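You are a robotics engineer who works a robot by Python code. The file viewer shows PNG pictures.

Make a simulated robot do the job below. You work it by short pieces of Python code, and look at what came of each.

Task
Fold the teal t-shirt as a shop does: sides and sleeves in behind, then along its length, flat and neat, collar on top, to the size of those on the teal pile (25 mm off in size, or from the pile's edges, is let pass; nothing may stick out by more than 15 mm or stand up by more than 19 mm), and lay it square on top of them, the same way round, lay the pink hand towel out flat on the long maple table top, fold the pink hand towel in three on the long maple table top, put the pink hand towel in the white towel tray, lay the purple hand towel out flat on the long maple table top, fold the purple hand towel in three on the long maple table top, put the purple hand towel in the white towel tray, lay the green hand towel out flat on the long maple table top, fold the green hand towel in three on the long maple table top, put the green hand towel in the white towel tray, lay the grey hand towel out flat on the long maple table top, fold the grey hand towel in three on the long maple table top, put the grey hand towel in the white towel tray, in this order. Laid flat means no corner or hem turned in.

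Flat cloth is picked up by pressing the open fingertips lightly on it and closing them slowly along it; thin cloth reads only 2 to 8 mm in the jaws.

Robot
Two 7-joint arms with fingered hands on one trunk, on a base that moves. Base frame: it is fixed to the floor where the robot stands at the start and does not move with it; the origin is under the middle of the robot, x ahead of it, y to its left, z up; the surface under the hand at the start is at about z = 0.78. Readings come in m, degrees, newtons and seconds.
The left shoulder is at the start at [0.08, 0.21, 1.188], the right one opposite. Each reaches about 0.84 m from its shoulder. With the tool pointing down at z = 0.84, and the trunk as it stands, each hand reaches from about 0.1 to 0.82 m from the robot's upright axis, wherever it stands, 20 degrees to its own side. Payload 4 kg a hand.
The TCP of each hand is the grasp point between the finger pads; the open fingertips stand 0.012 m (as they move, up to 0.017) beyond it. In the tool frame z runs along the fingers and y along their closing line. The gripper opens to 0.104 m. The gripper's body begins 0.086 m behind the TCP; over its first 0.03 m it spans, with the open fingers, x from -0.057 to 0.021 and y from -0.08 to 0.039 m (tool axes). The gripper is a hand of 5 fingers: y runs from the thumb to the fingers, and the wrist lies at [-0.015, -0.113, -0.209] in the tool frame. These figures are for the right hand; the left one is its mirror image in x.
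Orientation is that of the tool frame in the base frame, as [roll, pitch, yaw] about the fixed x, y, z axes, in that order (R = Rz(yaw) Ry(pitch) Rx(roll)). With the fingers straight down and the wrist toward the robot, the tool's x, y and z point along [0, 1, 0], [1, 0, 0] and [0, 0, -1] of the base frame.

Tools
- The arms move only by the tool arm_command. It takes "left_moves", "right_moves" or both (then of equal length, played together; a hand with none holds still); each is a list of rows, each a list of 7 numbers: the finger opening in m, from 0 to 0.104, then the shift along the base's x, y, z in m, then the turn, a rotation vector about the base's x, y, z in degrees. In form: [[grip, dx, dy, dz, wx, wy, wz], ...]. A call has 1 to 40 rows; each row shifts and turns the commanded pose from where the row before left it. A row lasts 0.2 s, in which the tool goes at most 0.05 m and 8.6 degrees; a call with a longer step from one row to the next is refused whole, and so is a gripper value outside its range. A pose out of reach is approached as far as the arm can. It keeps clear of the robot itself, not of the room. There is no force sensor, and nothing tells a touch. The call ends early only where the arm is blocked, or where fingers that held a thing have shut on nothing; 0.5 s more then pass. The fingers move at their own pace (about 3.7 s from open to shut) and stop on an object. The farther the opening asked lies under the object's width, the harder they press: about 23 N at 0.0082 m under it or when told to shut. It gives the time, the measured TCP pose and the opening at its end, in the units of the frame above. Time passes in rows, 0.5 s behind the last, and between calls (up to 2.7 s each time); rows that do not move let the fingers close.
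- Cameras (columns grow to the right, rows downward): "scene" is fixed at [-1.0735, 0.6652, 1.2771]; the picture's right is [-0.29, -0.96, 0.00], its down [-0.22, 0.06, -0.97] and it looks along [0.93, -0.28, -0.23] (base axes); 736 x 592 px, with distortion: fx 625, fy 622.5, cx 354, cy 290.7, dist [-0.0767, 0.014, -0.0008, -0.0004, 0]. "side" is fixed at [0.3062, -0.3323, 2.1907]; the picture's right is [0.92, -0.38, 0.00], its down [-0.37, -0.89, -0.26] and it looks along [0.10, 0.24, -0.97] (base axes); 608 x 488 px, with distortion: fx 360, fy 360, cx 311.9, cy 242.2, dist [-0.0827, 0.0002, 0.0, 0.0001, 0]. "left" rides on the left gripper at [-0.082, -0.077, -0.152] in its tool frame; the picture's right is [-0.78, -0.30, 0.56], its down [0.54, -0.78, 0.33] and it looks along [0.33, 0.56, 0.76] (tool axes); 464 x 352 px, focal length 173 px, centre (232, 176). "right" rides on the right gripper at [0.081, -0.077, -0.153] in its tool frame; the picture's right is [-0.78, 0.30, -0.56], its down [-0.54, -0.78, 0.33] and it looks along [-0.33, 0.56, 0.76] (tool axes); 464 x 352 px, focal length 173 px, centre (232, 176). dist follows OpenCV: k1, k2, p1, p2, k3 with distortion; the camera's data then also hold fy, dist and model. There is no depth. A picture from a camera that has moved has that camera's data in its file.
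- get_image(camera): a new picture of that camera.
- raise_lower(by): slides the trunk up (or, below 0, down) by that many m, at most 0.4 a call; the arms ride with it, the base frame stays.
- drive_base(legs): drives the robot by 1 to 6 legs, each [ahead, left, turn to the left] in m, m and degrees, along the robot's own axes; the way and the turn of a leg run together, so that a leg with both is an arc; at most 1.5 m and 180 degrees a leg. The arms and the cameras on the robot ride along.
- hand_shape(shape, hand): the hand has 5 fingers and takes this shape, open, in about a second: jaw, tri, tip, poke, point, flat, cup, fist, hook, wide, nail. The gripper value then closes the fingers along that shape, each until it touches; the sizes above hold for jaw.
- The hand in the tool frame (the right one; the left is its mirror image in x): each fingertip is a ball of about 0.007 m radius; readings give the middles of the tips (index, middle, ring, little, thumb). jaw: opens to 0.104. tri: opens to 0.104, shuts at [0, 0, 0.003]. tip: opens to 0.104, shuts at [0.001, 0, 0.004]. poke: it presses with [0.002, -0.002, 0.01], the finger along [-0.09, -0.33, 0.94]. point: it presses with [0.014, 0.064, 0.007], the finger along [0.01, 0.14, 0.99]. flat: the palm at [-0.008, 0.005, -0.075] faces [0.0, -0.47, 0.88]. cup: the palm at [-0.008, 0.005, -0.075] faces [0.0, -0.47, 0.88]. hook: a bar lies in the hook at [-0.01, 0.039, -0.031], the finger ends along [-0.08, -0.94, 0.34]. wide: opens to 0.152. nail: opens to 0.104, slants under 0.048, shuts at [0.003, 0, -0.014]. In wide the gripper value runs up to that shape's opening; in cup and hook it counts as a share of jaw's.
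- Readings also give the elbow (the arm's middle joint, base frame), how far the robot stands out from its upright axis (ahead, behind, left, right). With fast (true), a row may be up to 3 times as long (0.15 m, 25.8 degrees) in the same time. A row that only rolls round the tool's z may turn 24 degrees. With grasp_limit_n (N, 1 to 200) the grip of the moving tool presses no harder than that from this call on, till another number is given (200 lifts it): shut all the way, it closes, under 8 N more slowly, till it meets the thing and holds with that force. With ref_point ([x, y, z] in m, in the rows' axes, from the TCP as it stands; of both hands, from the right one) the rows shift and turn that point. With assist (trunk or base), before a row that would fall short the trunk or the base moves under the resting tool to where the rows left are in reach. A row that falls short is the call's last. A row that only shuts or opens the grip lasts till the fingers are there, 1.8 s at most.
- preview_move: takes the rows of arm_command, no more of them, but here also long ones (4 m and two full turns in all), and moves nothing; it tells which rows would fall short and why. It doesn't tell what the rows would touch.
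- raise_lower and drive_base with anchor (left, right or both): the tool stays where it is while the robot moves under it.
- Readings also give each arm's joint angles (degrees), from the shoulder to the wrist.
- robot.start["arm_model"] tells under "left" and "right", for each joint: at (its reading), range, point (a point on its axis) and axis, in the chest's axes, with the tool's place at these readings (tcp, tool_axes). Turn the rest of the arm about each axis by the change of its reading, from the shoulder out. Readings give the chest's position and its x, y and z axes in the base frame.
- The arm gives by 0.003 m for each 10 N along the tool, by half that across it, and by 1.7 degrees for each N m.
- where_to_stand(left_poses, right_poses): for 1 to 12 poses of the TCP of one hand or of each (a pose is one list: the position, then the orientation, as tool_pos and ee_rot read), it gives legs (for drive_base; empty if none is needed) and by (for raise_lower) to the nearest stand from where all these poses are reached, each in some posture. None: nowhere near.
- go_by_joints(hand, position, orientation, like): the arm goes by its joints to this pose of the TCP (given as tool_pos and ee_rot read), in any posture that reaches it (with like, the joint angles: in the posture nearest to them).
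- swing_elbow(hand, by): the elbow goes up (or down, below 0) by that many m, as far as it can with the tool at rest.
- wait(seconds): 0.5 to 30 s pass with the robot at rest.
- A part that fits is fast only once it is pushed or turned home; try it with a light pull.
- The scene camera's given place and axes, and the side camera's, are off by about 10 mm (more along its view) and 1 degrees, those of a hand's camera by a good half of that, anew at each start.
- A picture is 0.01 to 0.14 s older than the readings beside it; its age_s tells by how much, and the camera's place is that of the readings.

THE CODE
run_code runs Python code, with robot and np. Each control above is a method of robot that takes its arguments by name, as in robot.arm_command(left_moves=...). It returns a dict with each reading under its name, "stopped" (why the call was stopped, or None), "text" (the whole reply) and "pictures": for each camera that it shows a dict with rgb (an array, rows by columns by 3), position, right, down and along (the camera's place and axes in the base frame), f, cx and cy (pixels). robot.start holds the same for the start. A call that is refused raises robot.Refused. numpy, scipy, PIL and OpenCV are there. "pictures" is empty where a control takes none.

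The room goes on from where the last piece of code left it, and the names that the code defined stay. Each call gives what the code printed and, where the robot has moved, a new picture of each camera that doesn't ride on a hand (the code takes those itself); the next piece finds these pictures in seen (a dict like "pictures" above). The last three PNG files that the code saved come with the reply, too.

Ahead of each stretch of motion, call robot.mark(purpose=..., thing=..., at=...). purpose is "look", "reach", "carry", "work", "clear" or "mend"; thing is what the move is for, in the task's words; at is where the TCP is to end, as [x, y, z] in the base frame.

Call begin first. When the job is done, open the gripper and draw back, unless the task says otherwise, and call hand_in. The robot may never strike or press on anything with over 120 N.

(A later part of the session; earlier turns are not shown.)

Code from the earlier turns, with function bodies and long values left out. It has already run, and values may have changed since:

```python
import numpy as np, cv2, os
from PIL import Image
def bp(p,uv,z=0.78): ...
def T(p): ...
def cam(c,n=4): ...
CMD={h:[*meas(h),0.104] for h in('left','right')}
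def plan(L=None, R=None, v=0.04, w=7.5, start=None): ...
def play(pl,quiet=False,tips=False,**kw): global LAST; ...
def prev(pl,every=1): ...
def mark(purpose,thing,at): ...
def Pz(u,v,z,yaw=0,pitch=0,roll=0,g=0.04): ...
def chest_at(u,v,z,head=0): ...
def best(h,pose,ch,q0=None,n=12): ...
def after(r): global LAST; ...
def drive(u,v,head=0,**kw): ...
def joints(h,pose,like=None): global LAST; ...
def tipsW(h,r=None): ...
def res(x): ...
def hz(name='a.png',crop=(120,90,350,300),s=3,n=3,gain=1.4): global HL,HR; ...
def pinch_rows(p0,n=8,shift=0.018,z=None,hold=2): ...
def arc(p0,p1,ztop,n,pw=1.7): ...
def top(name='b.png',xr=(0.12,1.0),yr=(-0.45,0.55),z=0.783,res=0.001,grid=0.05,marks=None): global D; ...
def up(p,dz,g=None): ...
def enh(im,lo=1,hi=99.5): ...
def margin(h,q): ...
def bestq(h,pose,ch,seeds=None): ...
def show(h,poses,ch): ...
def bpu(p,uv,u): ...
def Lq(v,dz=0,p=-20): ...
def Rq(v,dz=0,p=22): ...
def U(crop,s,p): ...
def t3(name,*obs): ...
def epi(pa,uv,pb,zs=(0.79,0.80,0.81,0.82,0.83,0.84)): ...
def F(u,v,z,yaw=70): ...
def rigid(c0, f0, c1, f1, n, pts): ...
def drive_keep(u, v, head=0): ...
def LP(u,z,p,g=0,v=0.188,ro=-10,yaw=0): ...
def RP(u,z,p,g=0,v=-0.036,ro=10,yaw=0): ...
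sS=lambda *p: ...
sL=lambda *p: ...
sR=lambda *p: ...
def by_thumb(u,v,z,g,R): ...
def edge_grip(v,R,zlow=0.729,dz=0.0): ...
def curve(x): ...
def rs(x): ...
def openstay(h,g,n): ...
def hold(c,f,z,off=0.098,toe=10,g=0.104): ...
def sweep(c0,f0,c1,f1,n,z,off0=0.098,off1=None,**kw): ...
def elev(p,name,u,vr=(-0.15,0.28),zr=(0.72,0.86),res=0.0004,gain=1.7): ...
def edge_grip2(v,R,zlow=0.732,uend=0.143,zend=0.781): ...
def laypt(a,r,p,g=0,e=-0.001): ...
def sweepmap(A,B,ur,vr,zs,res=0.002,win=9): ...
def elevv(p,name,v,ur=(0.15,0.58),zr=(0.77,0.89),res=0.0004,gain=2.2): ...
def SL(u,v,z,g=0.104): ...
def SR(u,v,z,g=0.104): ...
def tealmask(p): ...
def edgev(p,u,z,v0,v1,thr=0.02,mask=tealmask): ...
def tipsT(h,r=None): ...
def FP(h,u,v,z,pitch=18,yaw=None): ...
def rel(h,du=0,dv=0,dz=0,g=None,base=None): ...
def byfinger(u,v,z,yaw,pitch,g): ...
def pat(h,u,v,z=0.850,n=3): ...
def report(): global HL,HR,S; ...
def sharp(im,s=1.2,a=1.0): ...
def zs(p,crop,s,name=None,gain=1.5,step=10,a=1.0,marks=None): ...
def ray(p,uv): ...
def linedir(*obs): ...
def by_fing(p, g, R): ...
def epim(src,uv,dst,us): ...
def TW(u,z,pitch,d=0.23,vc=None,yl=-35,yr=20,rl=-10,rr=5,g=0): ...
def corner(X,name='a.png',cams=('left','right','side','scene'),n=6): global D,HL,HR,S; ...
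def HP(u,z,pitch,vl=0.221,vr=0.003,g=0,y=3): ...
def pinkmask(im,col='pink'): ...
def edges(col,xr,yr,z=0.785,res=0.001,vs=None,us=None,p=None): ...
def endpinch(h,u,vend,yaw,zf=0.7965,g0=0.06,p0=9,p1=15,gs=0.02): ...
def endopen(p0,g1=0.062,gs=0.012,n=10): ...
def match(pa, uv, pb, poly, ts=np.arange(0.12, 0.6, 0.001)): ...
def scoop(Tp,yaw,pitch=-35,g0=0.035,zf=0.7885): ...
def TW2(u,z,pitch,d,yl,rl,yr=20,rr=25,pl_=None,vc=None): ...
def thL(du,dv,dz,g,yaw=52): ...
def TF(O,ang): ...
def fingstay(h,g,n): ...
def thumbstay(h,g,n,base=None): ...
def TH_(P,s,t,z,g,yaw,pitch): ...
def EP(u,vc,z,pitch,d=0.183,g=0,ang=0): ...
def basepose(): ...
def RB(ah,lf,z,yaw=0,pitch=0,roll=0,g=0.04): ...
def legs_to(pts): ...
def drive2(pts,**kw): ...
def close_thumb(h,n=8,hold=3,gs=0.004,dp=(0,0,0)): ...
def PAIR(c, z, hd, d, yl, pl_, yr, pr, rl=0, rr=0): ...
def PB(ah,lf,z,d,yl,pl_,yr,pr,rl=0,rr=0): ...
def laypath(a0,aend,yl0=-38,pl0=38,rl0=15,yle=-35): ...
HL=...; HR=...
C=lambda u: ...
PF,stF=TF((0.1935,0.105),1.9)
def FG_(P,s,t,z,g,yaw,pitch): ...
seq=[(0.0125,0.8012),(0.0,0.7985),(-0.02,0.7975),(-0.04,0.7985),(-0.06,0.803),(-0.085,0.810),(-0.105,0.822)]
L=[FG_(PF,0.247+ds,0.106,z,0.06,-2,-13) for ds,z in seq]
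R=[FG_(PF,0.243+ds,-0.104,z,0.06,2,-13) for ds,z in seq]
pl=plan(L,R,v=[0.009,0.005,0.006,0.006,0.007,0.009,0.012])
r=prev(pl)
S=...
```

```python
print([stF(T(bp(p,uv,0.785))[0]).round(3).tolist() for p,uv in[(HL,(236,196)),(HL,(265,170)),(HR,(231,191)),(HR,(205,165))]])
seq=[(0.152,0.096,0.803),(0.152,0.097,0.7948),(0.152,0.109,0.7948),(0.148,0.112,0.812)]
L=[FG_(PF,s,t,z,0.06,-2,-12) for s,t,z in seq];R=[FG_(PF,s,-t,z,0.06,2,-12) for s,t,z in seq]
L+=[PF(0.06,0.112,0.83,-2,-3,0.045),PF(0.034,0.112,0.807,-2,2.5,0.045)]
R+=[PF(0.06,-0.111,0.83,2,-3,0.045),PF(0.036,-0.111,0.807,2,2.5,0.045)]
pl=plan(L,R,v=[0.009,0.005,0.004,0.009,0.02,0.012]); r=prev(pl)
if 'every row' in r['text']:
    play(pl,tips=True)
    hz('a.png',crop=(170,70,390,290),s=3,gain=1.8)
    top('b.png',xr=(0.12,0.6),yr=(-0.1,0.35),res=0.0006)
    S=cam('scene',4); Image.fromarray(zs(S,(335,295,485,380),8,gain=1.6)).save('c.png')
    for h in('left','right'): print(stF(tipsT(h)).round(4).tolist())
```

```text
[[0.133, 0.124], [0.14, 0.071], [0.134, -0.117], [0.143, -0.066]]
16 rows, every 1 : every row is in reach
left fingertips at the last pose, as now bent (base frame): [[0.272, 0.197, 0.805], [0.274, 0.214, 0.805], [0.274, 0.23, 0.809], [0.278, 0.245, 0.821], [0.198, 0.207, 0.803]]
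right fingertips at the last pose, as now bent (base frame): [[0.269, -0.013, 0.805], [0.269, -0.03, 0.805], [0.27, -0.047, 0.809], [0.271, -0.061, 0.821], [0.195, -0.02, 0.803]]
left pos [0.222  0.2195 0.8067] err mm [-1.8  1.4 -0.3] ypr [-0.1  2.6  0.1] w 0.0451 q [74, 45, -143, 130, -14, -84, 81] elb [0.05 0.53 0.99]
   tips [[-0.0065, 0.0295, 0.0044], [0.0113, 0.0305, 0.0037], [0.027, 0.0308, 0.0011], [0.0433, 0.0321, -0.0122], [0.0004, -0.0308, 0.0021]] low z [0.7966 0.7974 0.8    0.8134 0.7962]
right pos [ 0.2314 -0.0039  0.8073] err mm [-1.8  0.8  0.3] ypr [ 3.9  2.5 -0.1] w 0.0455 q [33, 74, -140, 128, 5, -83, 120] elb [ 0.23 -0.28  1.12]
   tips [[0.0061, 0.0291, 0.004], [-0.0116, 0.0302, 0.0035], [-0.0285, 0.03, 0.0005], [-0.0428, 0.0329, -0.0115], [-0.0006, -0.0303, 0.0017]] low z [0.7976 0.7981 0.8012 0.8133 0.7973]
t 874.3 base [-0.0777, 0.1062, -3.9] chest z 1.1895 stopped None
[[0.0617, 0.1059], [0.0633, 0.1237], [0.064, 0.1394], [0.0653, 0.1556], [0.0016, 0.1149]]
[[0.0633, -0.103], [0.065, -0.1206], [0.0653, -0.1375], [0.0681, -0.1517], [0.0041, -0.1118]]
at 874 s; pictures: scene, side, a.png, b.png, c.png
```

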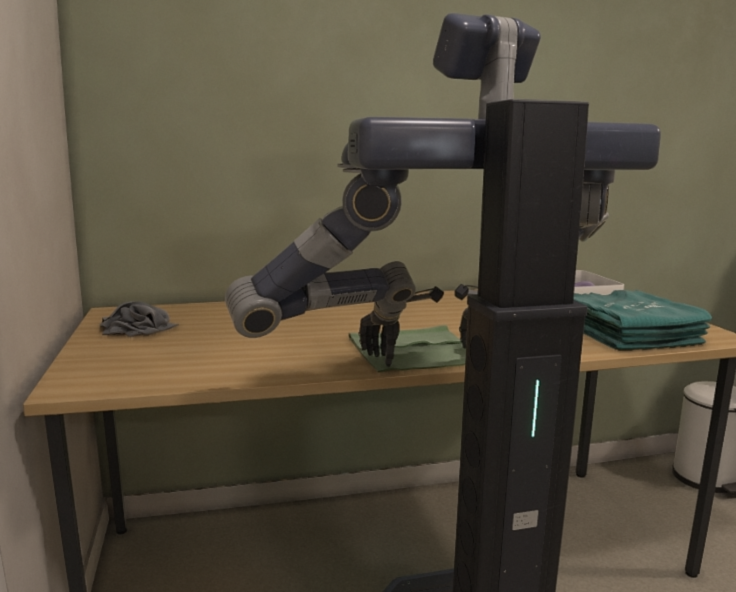

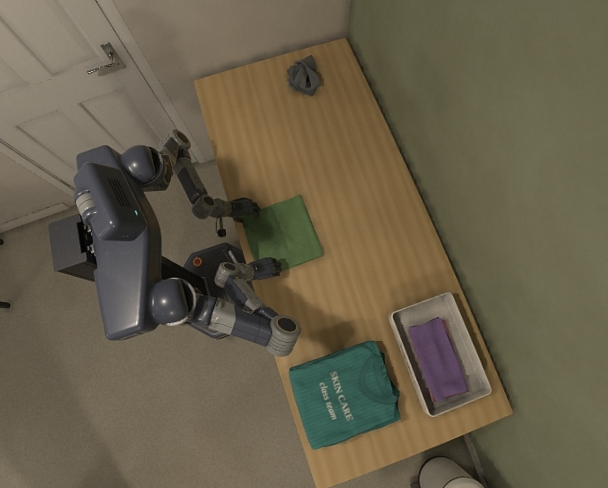

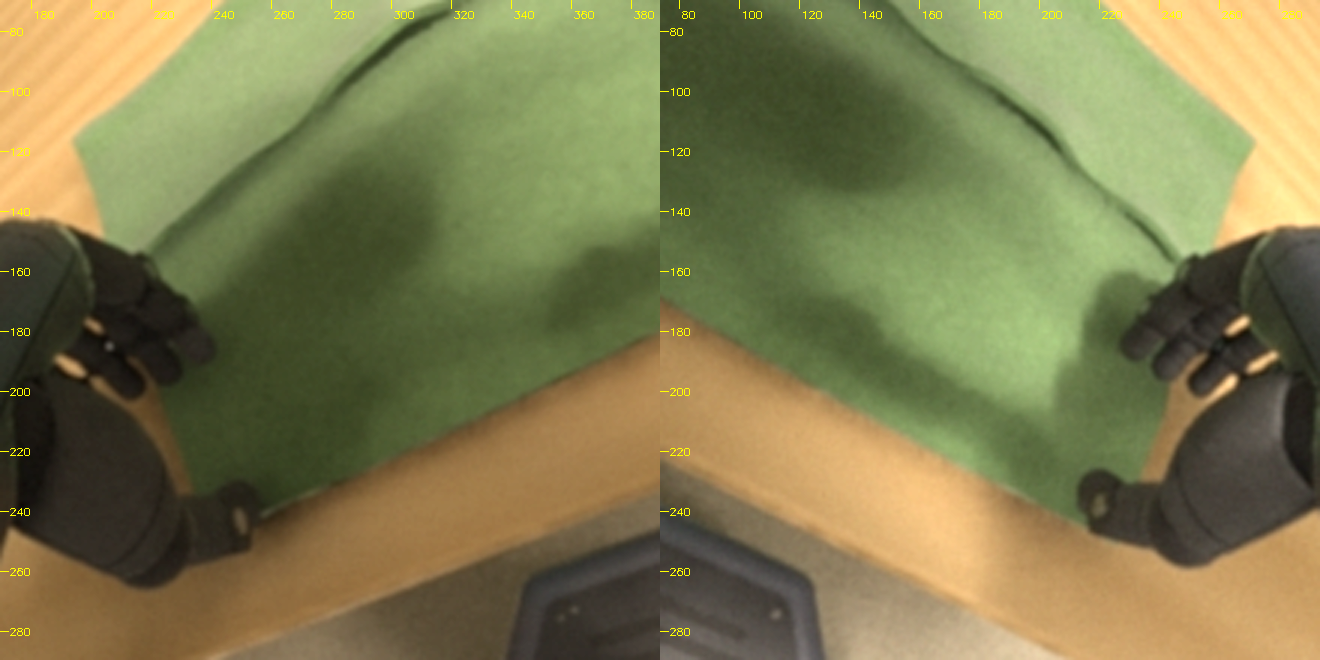

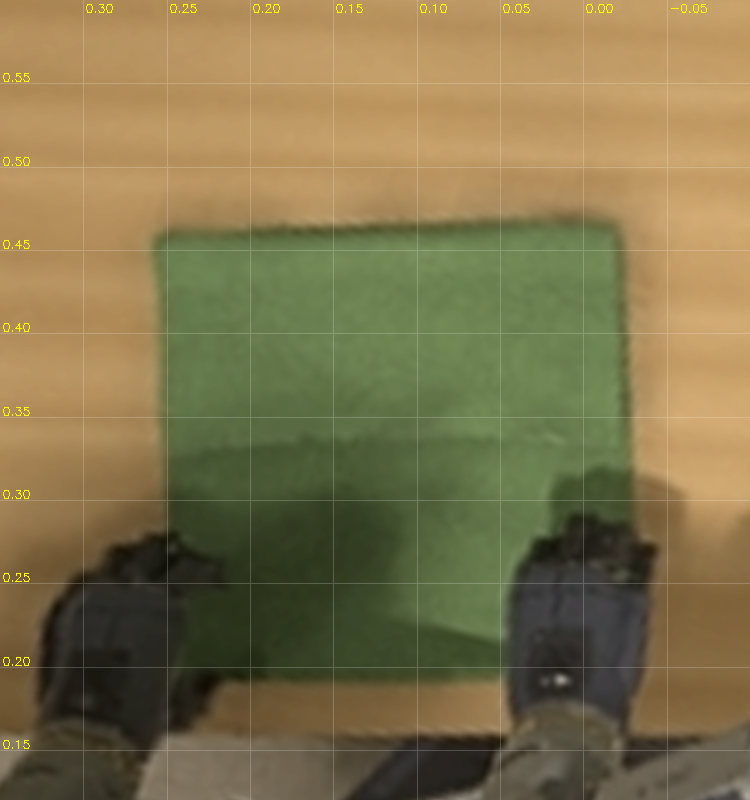

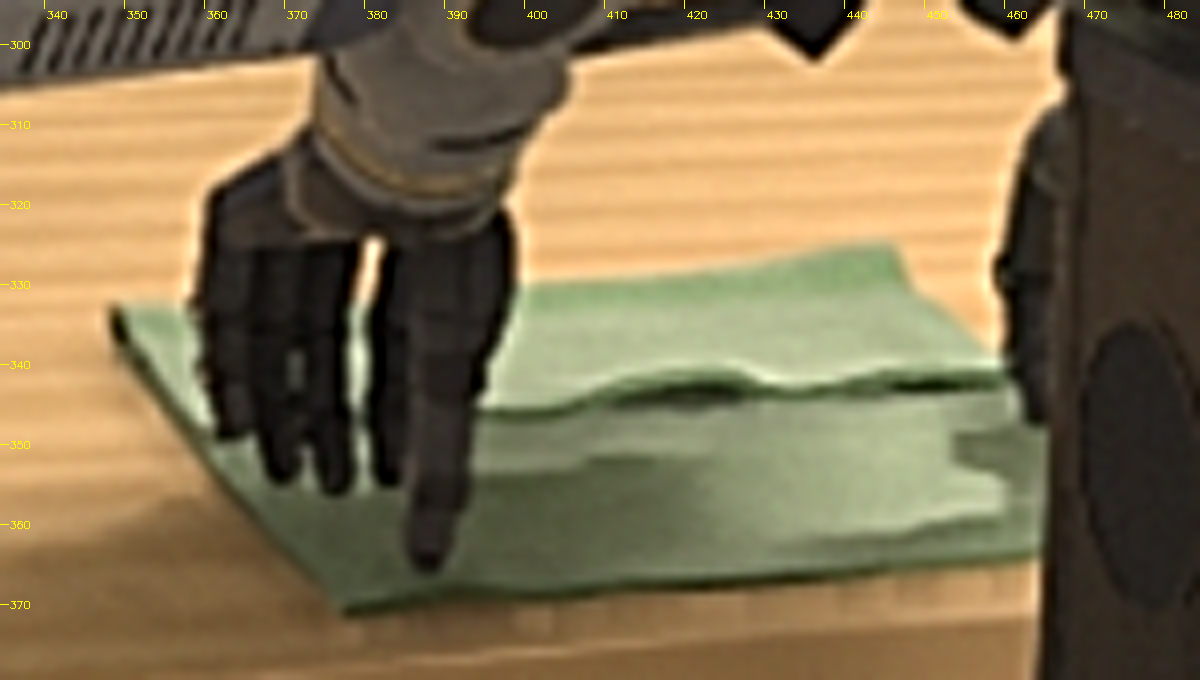

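```python
eL=stF(T(bp(HL,(258,241),0.781))[0]); eR=stF(T(bp(HR,(213,243),0.781))[0]); print(eL,eR)
mark('work','green hand towel',PF(0.046,0.112,0.7925)[0])
PL=PF(eL[0]+0.037,0.112,0.7925,-2,2.5,0.045); PR=PF(eR[0]+0.037,-0.111,0.7922,2,2.5,0.045)
L=[PL]+pinch_rows(PL,n=9,shift=0.010,hold=3); R=[PR]+pinch_rows(PR,n=9,shift=0.010,hold=3)
play(plan(L,R,v=0.008),tips=True)
hz('a.png',crop=(180,150,320,290),s=4.5,gain=2.0)
top('b.png',xr=(0.12,0.6),yr=(-0.1,0.35),res=0.0006)
```

```text
[0.00158755 0.11627215] [-0.00113541 -0.11762361]
left pos [0.2366 0.2187 0.7951] err mm [-1.8  0.5  2.6] ypr [-0.1  2.7  0. ] w 0.0077 q [73, 44, -140, 126, -12, -80, 80] elb [0.05 0.53 0.99]
   tips [[-0.0059, 0.0111, 0.0031], [0.0108, 0.0143, 0.0044], [0.0271, 0.0072, 0.0011], [0.0433, 0.0077, -0.012], [-0.0012, -0.0042, 0.0003]] low z [0.7855 0.7844 0.7873 0.8004 0.7876]
right pos [ 0.241  -0.0036  0.794 ] err mm [-2.   0.5  1.8] ypr [3.9 2.5 0. ] w 0.0095 q [33, 74, -141, 125, 5, -80, 120] elb [ 0.23 -0.28  1.12]
   tips [[0.0058, 0.0135, 0.0039], [-0.0107, 0.0125, 0.0037], [-0.0287, 0.0066, 0.0011], [-0.043, 0.0084, -0.0115], [0.0028, -0.0023, -0.0011]] low z [0.7837 0.7838 0.7862 0.7989 0.788 ]
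t 877.6 base [-0.0777, 0.1062, -3.9] chest z 1.1897 stopped None
at 878 s; pictures: scene, side, a.png, b.png
```

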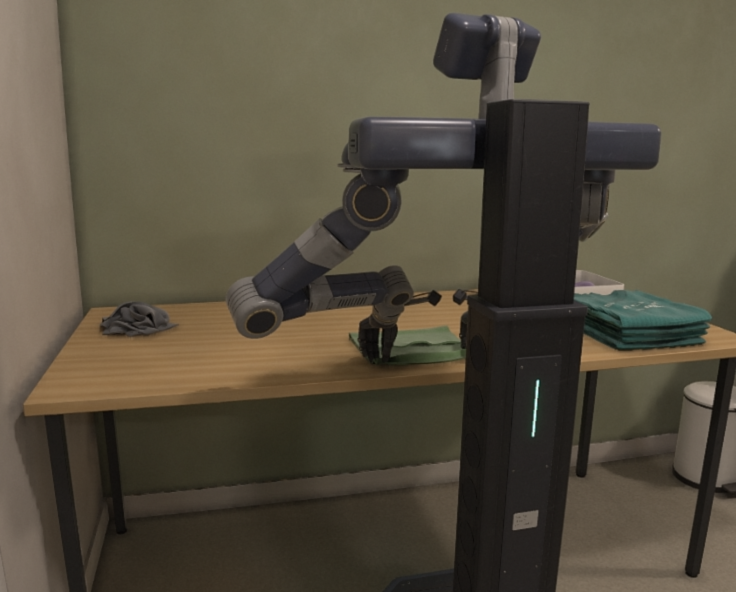

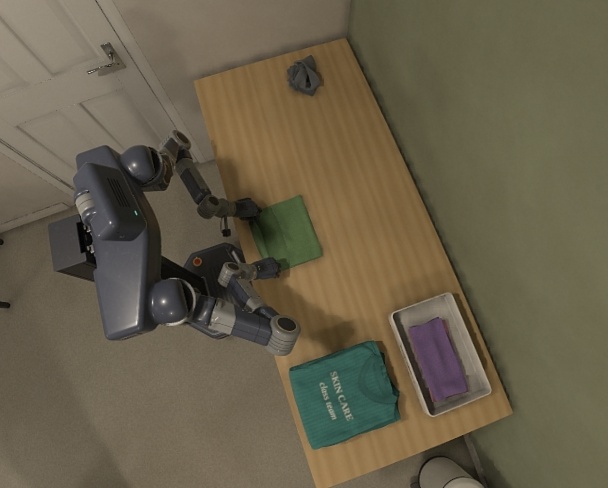

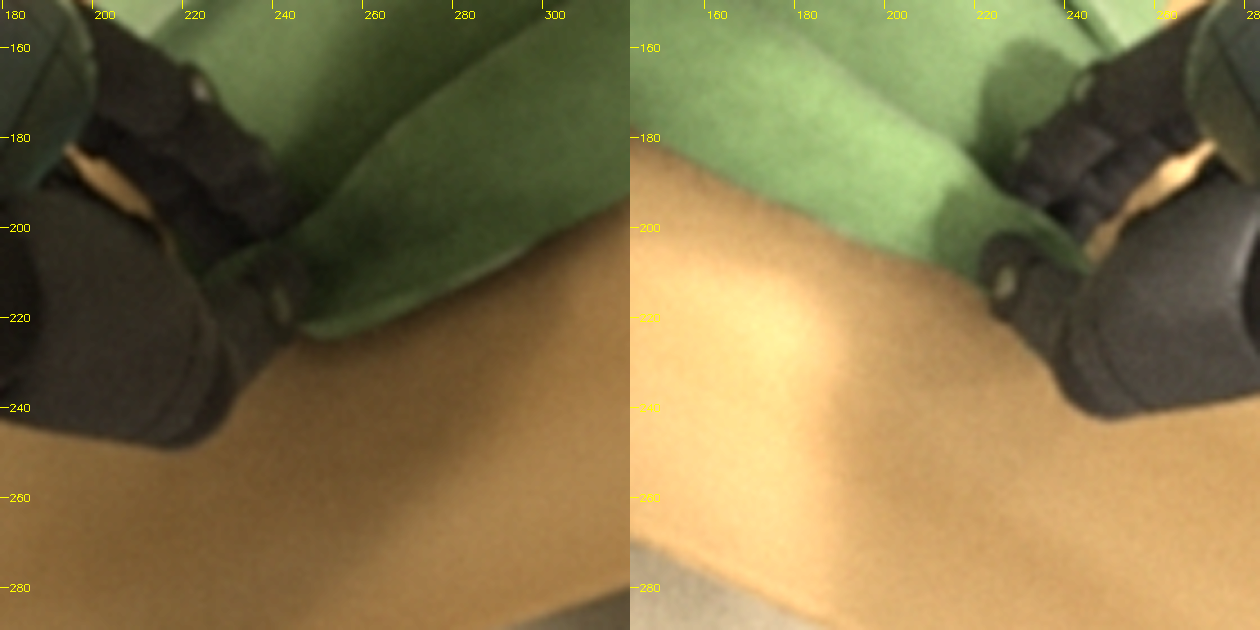

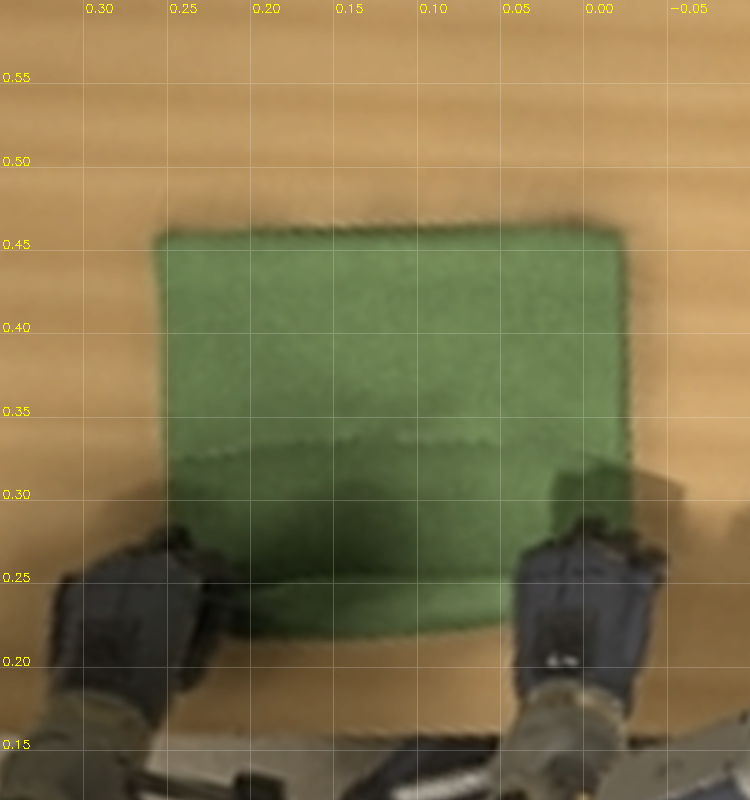

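```python
PG,stG=TF((0.4615,0.1165),1.7)
print(stG(CMD['left'][0]),stG(CMD['right'][0]))
mark('work','green hand towel',PG(-0.05,0.111,0.813)[0])
L=[];R=[]
for s,z,pt in[(-0.218,0.82,0),(-0.2,0.848,-5),(-0.168,0.863,-11),(-0.134,0.866,-17),(-0.098,0.858,-23),(-0.067,0.838,-28),(-0.050,0.814,-30)]:
    L.append(PG(s,0.110,z,-2,pt)); R.append(PG(s,-0.113,z,2,pt))
pl=plan(L,R,v=[0.009]+[0.012]*6); r=prev(pl)
if 'every row' in r['text']:
    play(pl,tips=True)
    hz('a.png',crop=(170,110,380,320),s=3,gain=1.8)
    top('b.png',xr=(0.12,0.55),yr=(-0.1,0.35),res=0.0006)
    S=cam('scene',6); Image.fromarray(zs(S,(335,295,485,380),8,gain=1.6)).save('c.png')
```

```text
[-0.22003178  0.10827552] [-0.22197874 -0.11403464]
24 rows, every 1 : every row is in reach
left fingertips at the last pose, as now bent (base frame): [[0.428, 0.193, 0.805], [0.43, 0.21, 0.803], [0.428, 0.226, 0.81], [0.436, 0.242, 0.821], [0.417, 0.199, 0.816]]
right fingertips at the last pose, as now bent (base frame): [[0.423, -0.019, 0.804], [0.422, -0.036, 0.804], [0.419, -0.053, 0.81], [0.426, -0.067, 0.821], [0.412, -0.022, 0.816]]
left pos [0.4067 0.2254 0.8135] err mm [-1.6  0.5 -0.5] ypr [ -0.5 -30.   -0.3] w 0.0042 q [29, 52, -70, 78, 44, -92, 39] elb [0.19 0.44 1.  ]
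   tips [[-0.0018, 0.0119, 0.0043], [0.0108, 0.0118, 0.004], [0.0276, 0.004, -0.0004], [0.0428, 0.0071, -0.0123], [0.0004, -0.0042, 0.0013]] low z [0.7968 0.7971 0.8047 0.8134 0.8075]
right pos [0.4135 0.0019 0.8136] err mm [-1.4 -0.2 -0.4] ypr [  3.7 -30.    0.1] w 0.0046 q [23, 86, -114, 75, 86, -62, 51] elb [ 0.26 -0.24  1.18]
   tips [[0.0043, 0.0142, 0.0046], [-0.0111, 0.0094, 0.0038], [-0.0285, 0.0038, 0.0016], [-0.0426, 0.006, -0.0114], [0.0036, -0.0016, -0.0004]] low z [0.7955 0.7986 0.8033 0.8134 0.8078]
t 882.9 base [-0.0777, 0.1062, -3.9] chest z 1.1885 stopped None
at 883 s; pictures: scene, side, a.png, b.png, c.png
```

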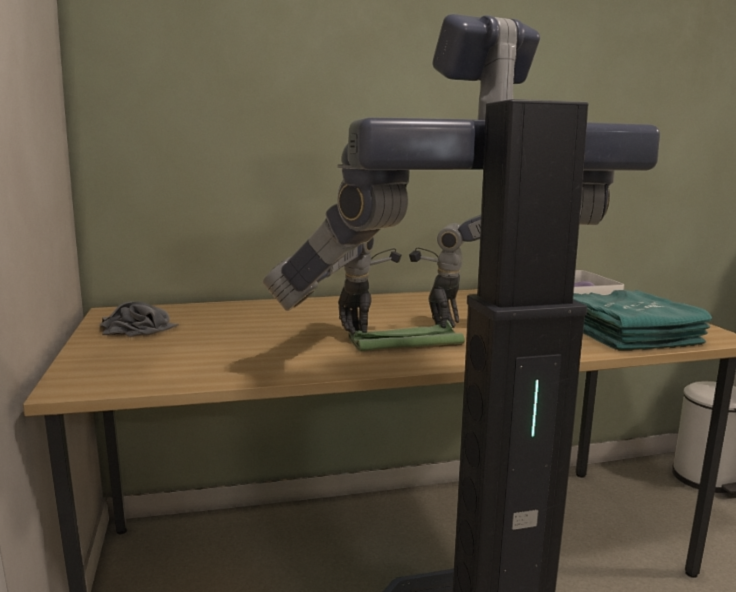

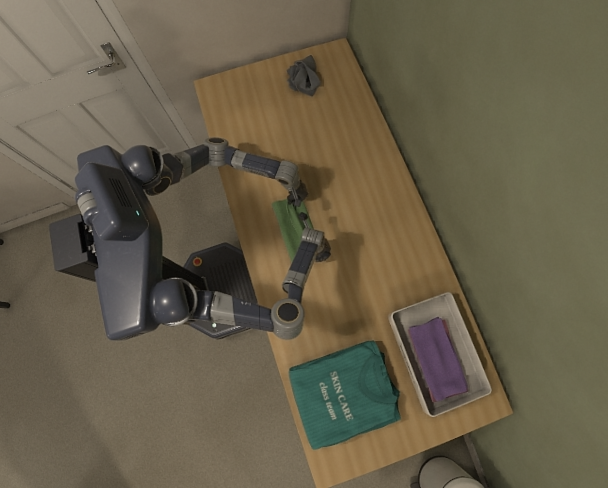

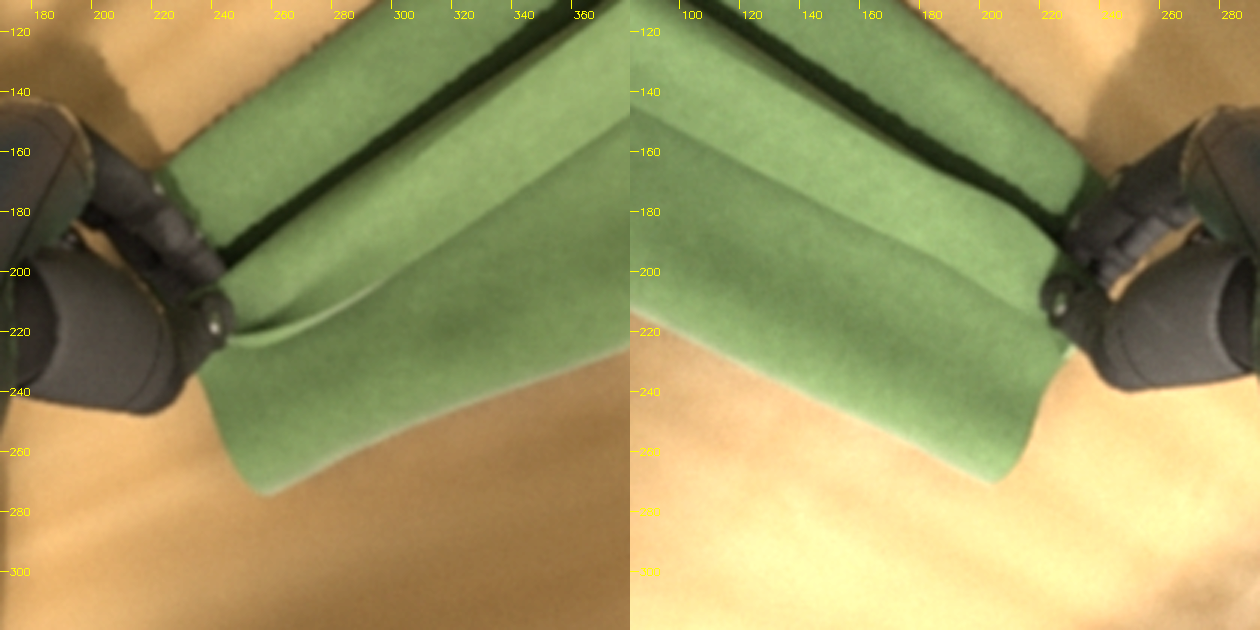

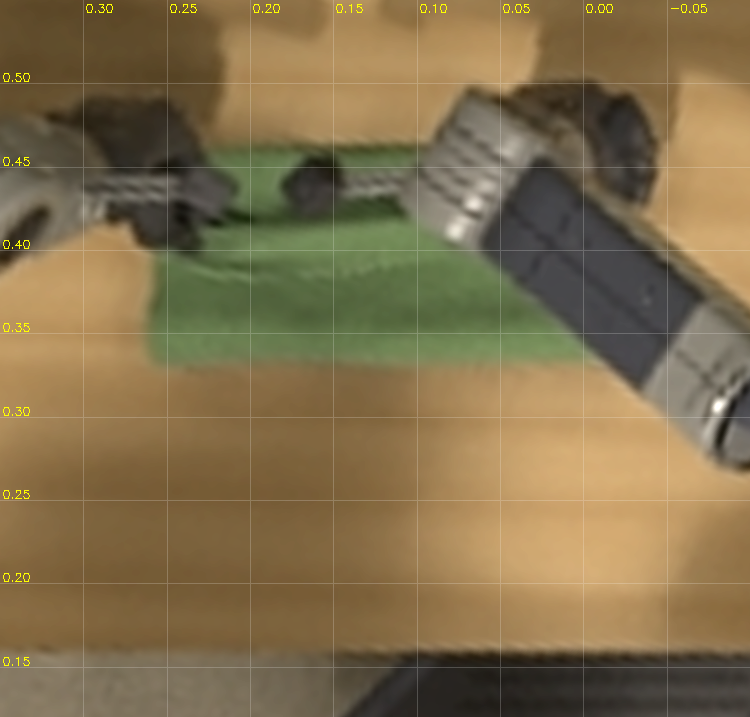

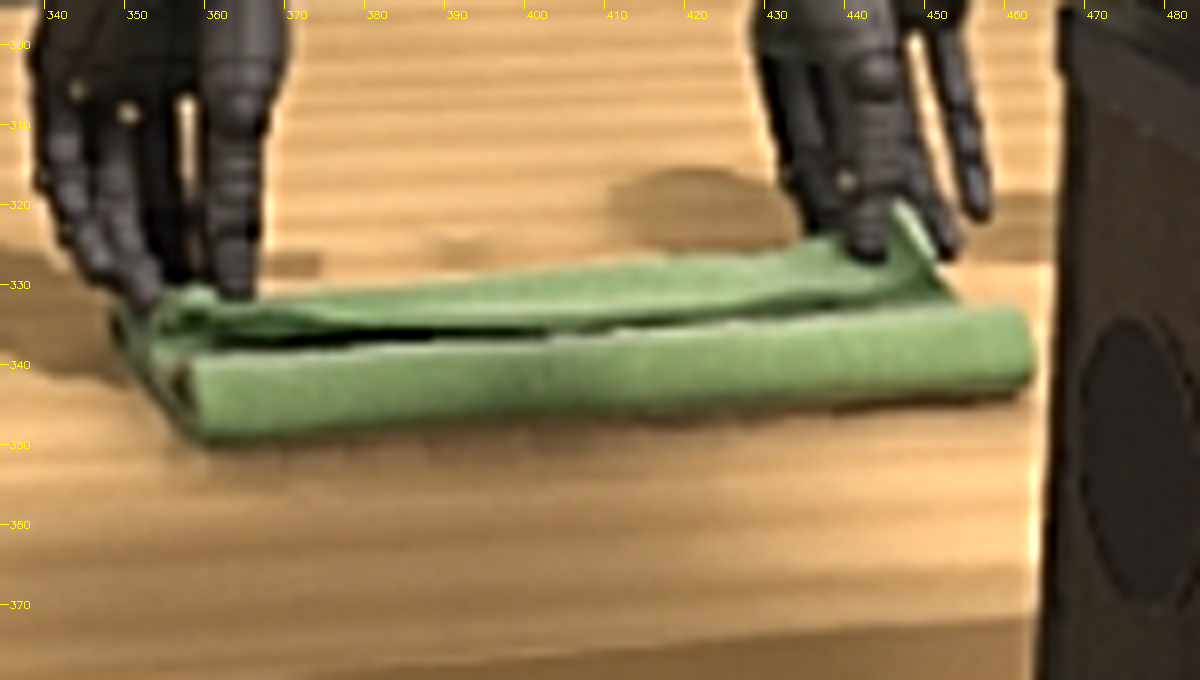

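```python
L=[PG(-0.057,0.110,0.814,-2,-30)];R=[PG(-0.057,-0.113,0.814,2,-30)]
L+=[(L[0][0]-L[0][1][:,1]*0.012,L[0][1],0.03)];R+=[(R[0][0]-R[0][1][:,1]*0.012,R[0][1],0.03)]
L+=[TH_(PG,-0.10,0.108,0.837,0.055,-2,-12),TH_(PG,-0.108,0.105,0.824,0.06,-2,12)]
R+=[TH_(PG,-0.10,-0.109,0.837,0.055,2,-12),TH_(PG,-0.108,-0.106,0.824,0.06,2,12)]
pl=plan(L,R,v=[0.006,0.003,0.008,0.01]); r=prev(pl)
if 'every row' in r['text']:
    play(pl,tips=True)
    hz('a.png',crop=(170,110,380,320),s=3,gain=1.8)
    top('b.png',xr=(0.12,0.55),yr=(-0.1,0.35),res=0.0006)
    S=cam('scene',6); Image.fromarray(zs(S,(335,295,485,380),8,gain=1.6)).save('c.png')
```

```text
13 rows, every 1 : every row is in reach
left fingertips at the last pose, as now bent (base frame): [[0.409, 0.191, 0.833], [0.411, 0.205, 0.833], [0.403, 0.222, 0.836], [0.403, 0.236, 0.848], [0.393, 0.194, 0.833]]
right fingertips at the last pose, as now bent (base frame): [[0.405, -0.012, 0.833], [0.401, -0.027, 0.833], [0.395, -0.044, 0.835], [0.394, -0.059, 0.848], [0.389, -0.012, 0.835]]
left pos [0.3843 0.2181 0.8351] err mm [-1.7  0.   0.5] ypr [-0.2 12.1 -0.1] w 0.0602 q [62, 34, -105, 113, -6, -71, 56] elb [0.06 0.47 0.94]
   tips [[-0.0058, 0.0363, 0.0045], [0.0109, 0.037, 0.0036], [0.0283, 0.0371, 0.0], [0.0434, 0.0401, -0.0122], [0.0, -0.0371, 0.0032]] low z [0.8313 0.8323 0.8358 0.8484 0.8172]
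right pos [0.3908 0.0087 0.8342] err mm [-1.4 -0.9 -0.4] ypr [ 3.6 11.8 -0.1] w 0.0609 q [32, 82, -126, 110, 12, -66, 110] elb [ 0.24 -0.28  1.16]
   tips [[0.0059, 0.0369, 0.0035], [-0.0109, 0.0371, 0.0035], [-0.0282, 0.0372, 0.0005], [-0.0426, 0.0386, -0.0124], [0.0002, -0.0372, 0.0039]] low z [0.8313 0.8314 0.8344 0.8473 0.8158]
t 886.4 base [-0.0777, 0.1062, -3.9] chest z 1.1903 stopped None
at 886 s; pictures: scene, side, a.png, b.png, c.png
```

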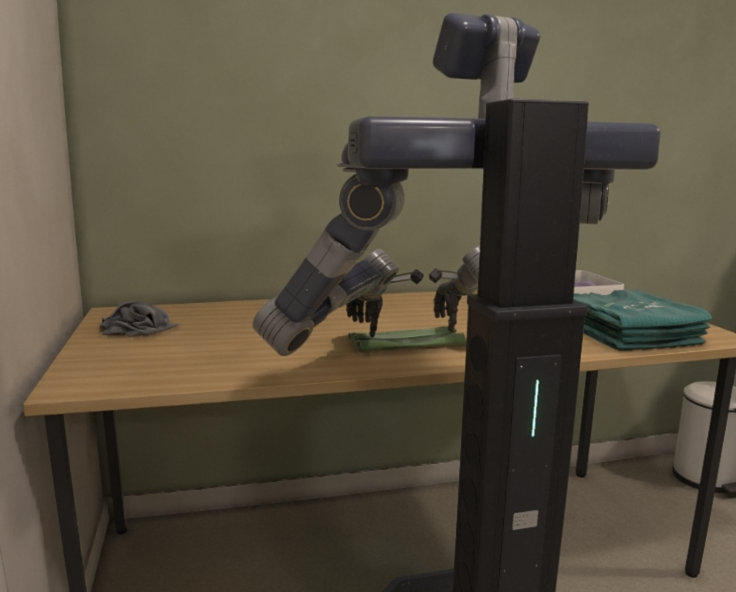

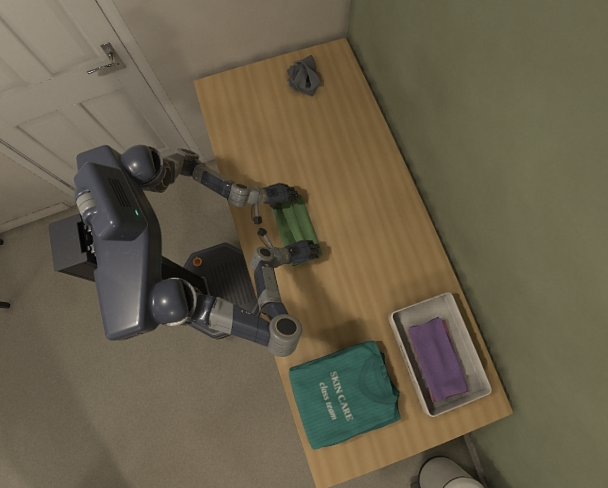

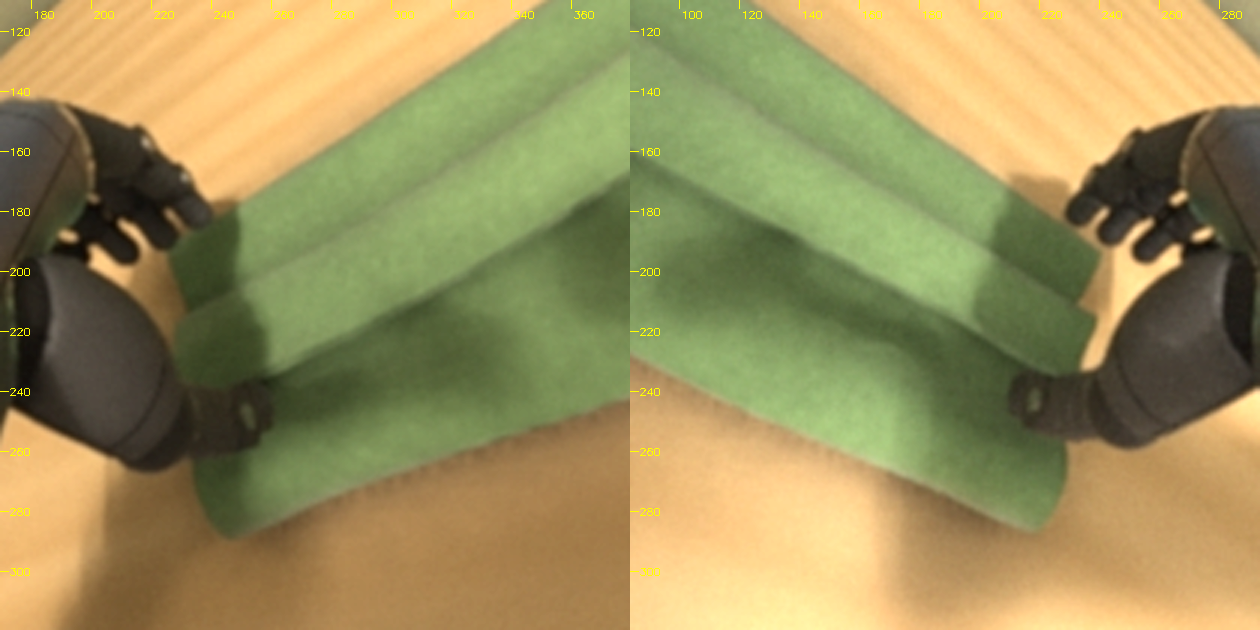

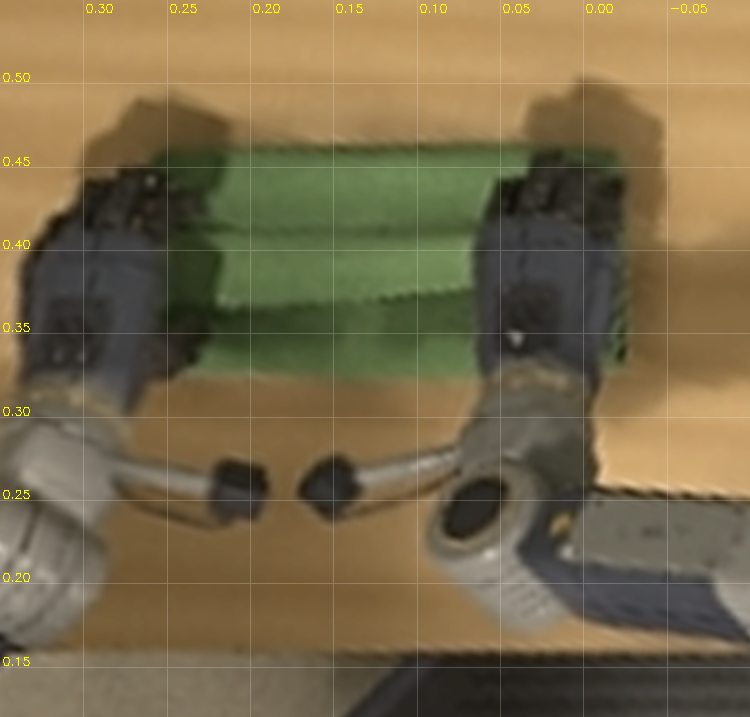

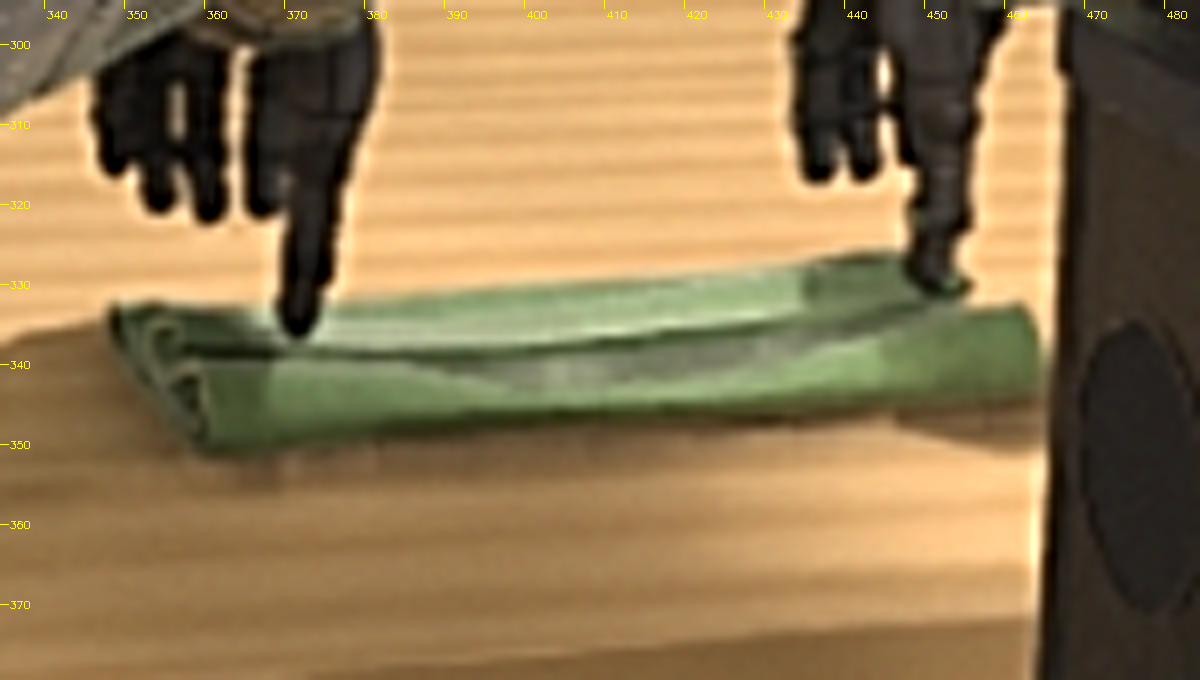

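```python
eL=stG(T(bp(HL,(262,234),0.80))[0]);eR=stG(T(bp(HR,(212,230),0.80))[0]); print(eL,eR)
seq=[(-0.017,0.8075),(0.0,0.8035),(0.02,0.804),(0.04,0.809),(0.065,0.815),(0.085,0.822)]
L=[TH_(PG,eL[0]+ds,0.106,z,0.06,-2,14) for ds,z in seq]
R=[TH_(PG,eR[0]+ds,-0.108,z,0.06,2,14) for ds,z in seq]
pl=plan(L,R,v=[0.007,0.006,0.006,0.007,0.008,0.008]); r=prev(pl)
if 'every row' in r['text']:
    play(pl)
    hz('a.png',crop=(170,130,390,350),s=3,gain=1.8)
    top('b.png',xr=(0.2,0.6),yr=(-0.1,0.35),res=0.0006)
    S=cam('scene',6); Image.fromarray(zs(S,(335,295,485,380),8,gain=1.6)).save('c.png')
```

```text
[-0.09322645  0.10153655] [-0.09068822 -0.10820569]
20 rows, every 1 : every row is in reach
left fingertips at the last pose, as now bent (base frame): [[0.532, 0.183, 0.839], [0.534, 0.2, 0.839], [0.535, 0.217, 0.843], [0.536, 0.232, 0.856], [0.462, 0.194, 0.822]]
right fingertips at the last pose, as now bent (base frame): [[0.53, -0.015, 0.839], [0.53, -0.032, 0.839], [0.529, -0.049, 0.842], [0.527, -0.064, 0.856], [0.458, -0.021, 0.821]]
left pos [0.4842 0.2226 0.8336] err mm [-1.1  0.6 -0.3] ypr [-0.2 13.7 -0.1] w 0.0602 q [43, 41, -85, 94, 2, -62, 54] elb [0.12 0.46 0.96]
right pos [0.4932 0.0102 0.8344] err mm [-0.9 -0.5  0.5] ypr [ 3.7 14.  -0.2] w 0.0612 q [27, 84, -122, 91, 19, -52, 103] elb [ 0.25 -0.26  1.17]
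t 890.8 base [-0.0777, 0.1062, -3.9] chest z 1.1903 stopped None
at 891 s; pictures: scene, side, a.png, b.png, c.png
```

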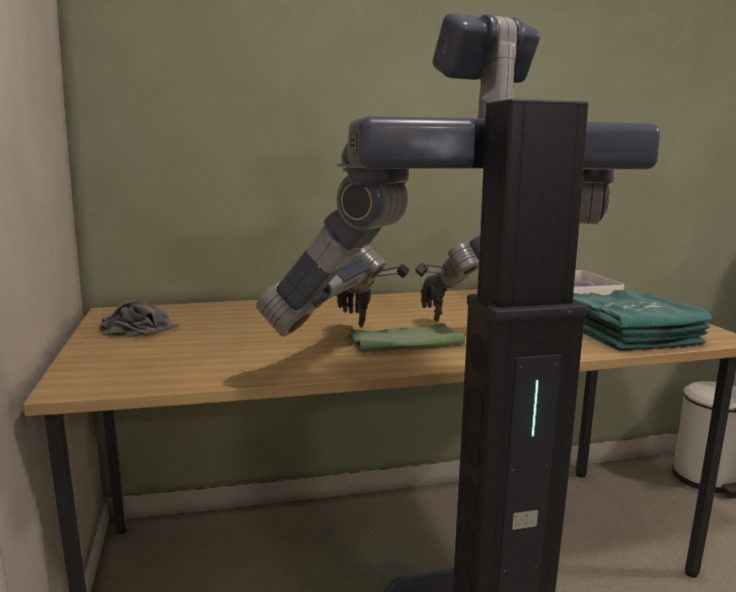

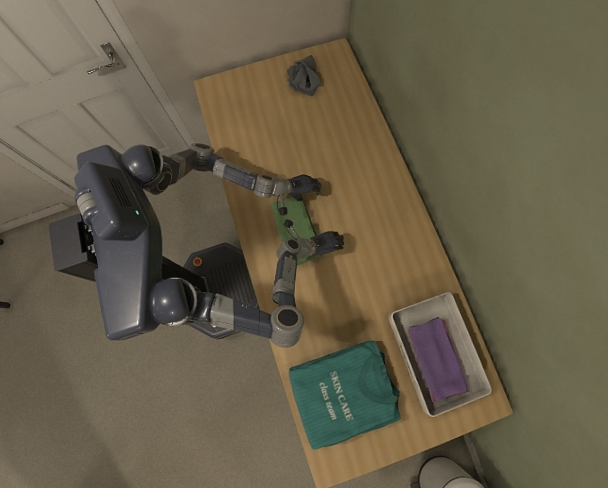

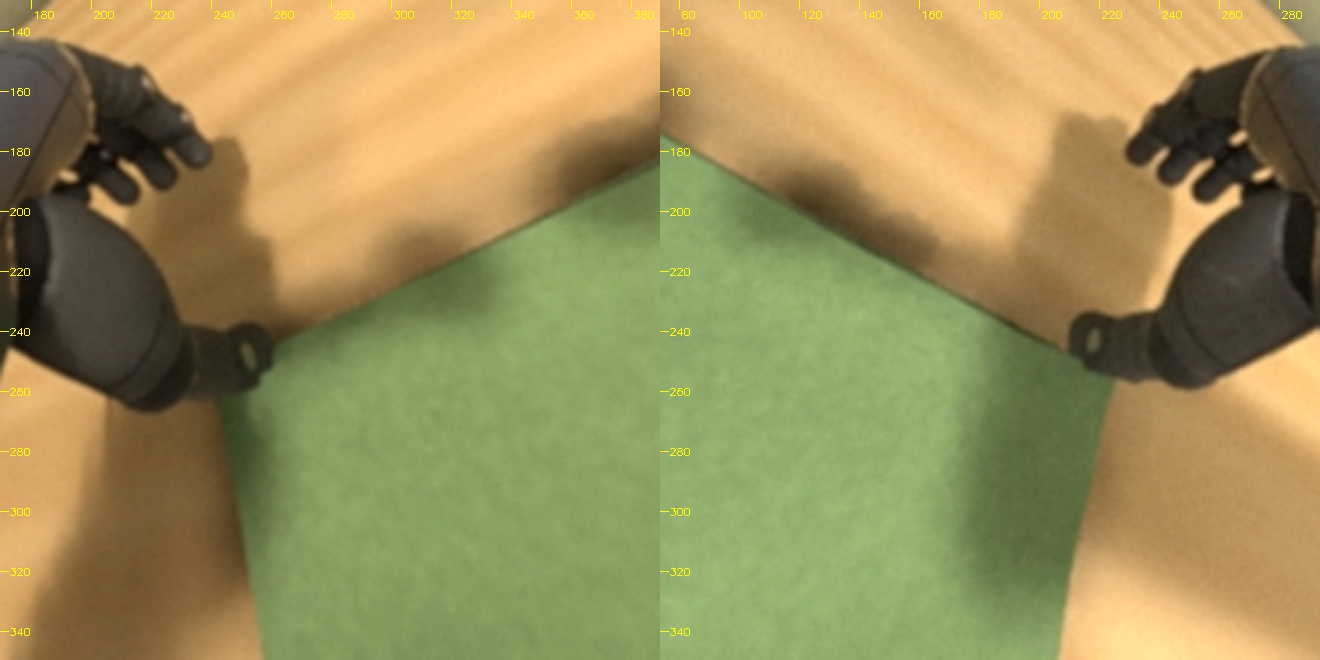

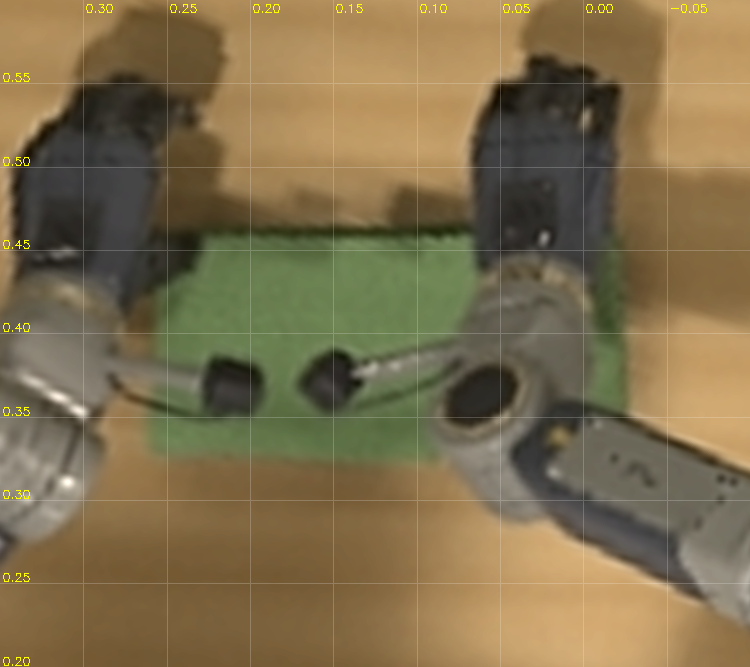

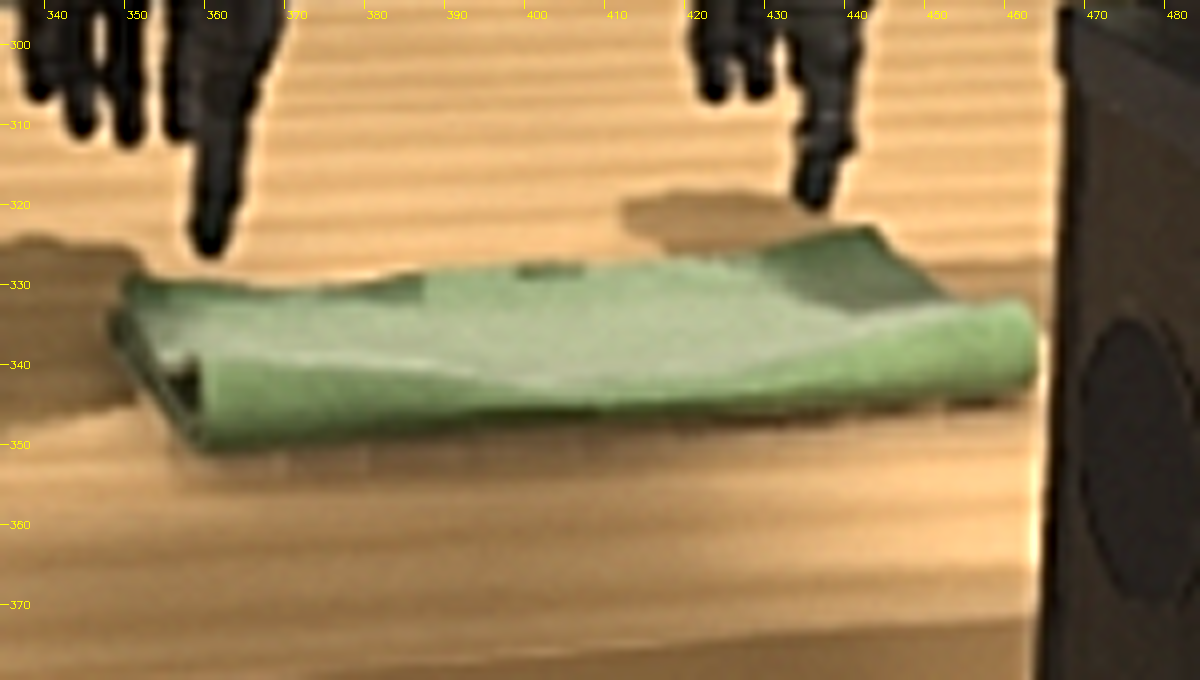

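```python
preL,rowsL=endpinch('left',0.388,0.258,-89); preR,rowsR=endpinch('right',0.39,-0.027,91)
mark('reach','green hand towel',preL[-1][0])
L=[Pz(0.45,0.25,0.87,yaw=-38,pitch=12,g=0.06),preL[0],preL[1]]
R=[Pz(0.46,-0.025,0.87,yaw=42,pitch=12,g=0.06),preR[0],preR[1]]
pl=plan(L,R,v=[0.03,0.03,0.012],w=8); r=prev(pl)
if 'every row' in r['text']:
    play(pl,tips=True)
    hz('a.png',crop=(170,130,350,310),s=3.5,gain=1.8)
    top('b.png',xr=(0.2,0.6),yr=(-0.1,0.35),res=0.0006)
    print(tipsT('left')[4],tipsT('right')[4])
```

```text
15 rows, every 1 : every row is in reach
left fingertips at the last pose, as now bent (base frame): [[0.392, 0.17, 0.809], [0.409, 0.169, 0.809], [0.426, 0.169, 0.813], [0.441, 0.167, 0.826], [0.401, 0.243, 0.798]]
right fingertips at the last pose, as now bent (base frame): [[0.384, 0.013, 0.809], [0.401, 0.012, 0.809], [0.418, 0.011, 0.812], [0.433, 0.01, 0.826], [0.387, -0.061, 0.797]]
left pos [0.3852 0.2309 0.8069] err mm [-2.2  0.7  0.2] ypr [-89.1   9.2  -0. ] w 0.0602 q [52, 62, -96, 76, 109, -61, -78] elb [0.14 0.53 1.05]
   tips [[-0.0058, 0.0363, 0.0045], [0.0109, 0.037, 0.0036], [0.0283, 0.0371, 0.0], [0.0434, 0.0401, -0.0122], [-0.0004, -0.0386, 0.0033]] low z [0.8013 0.8023 0.8058 0.8184 0.7905]
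right pos [3.896e-01 4.000e-04 8.070e-01] err mm [-1.1 -0.4  0.3] ypr [91.   9.   0.2] w 0.0612 q [34, 90, -134, 74, -9, 40, 73] elb [ 0.24 -0.29  1.2 ]
   tips [[0.0059, 0.0369, 0.0035], [-0.0109, 0.0371, 0.0035], [-0.0282, 0.0372, 0.0005], [-0.0426, 0.0386, -0.0124], [-0.0008, -0.0378, 0.0041]] low z [0.8023 0.8023 0.8052 0.8181 0.79  ]
t 894.2 base [-0.0777, 0.1062, -3.9] chest z 1.1903 stopped None
[0.38418769 0.26844578 0.79747104] [ 0.3909705  -0.03627712  0.79703452]
at 894 s; pictures: scene, side, a.png, b.png
```

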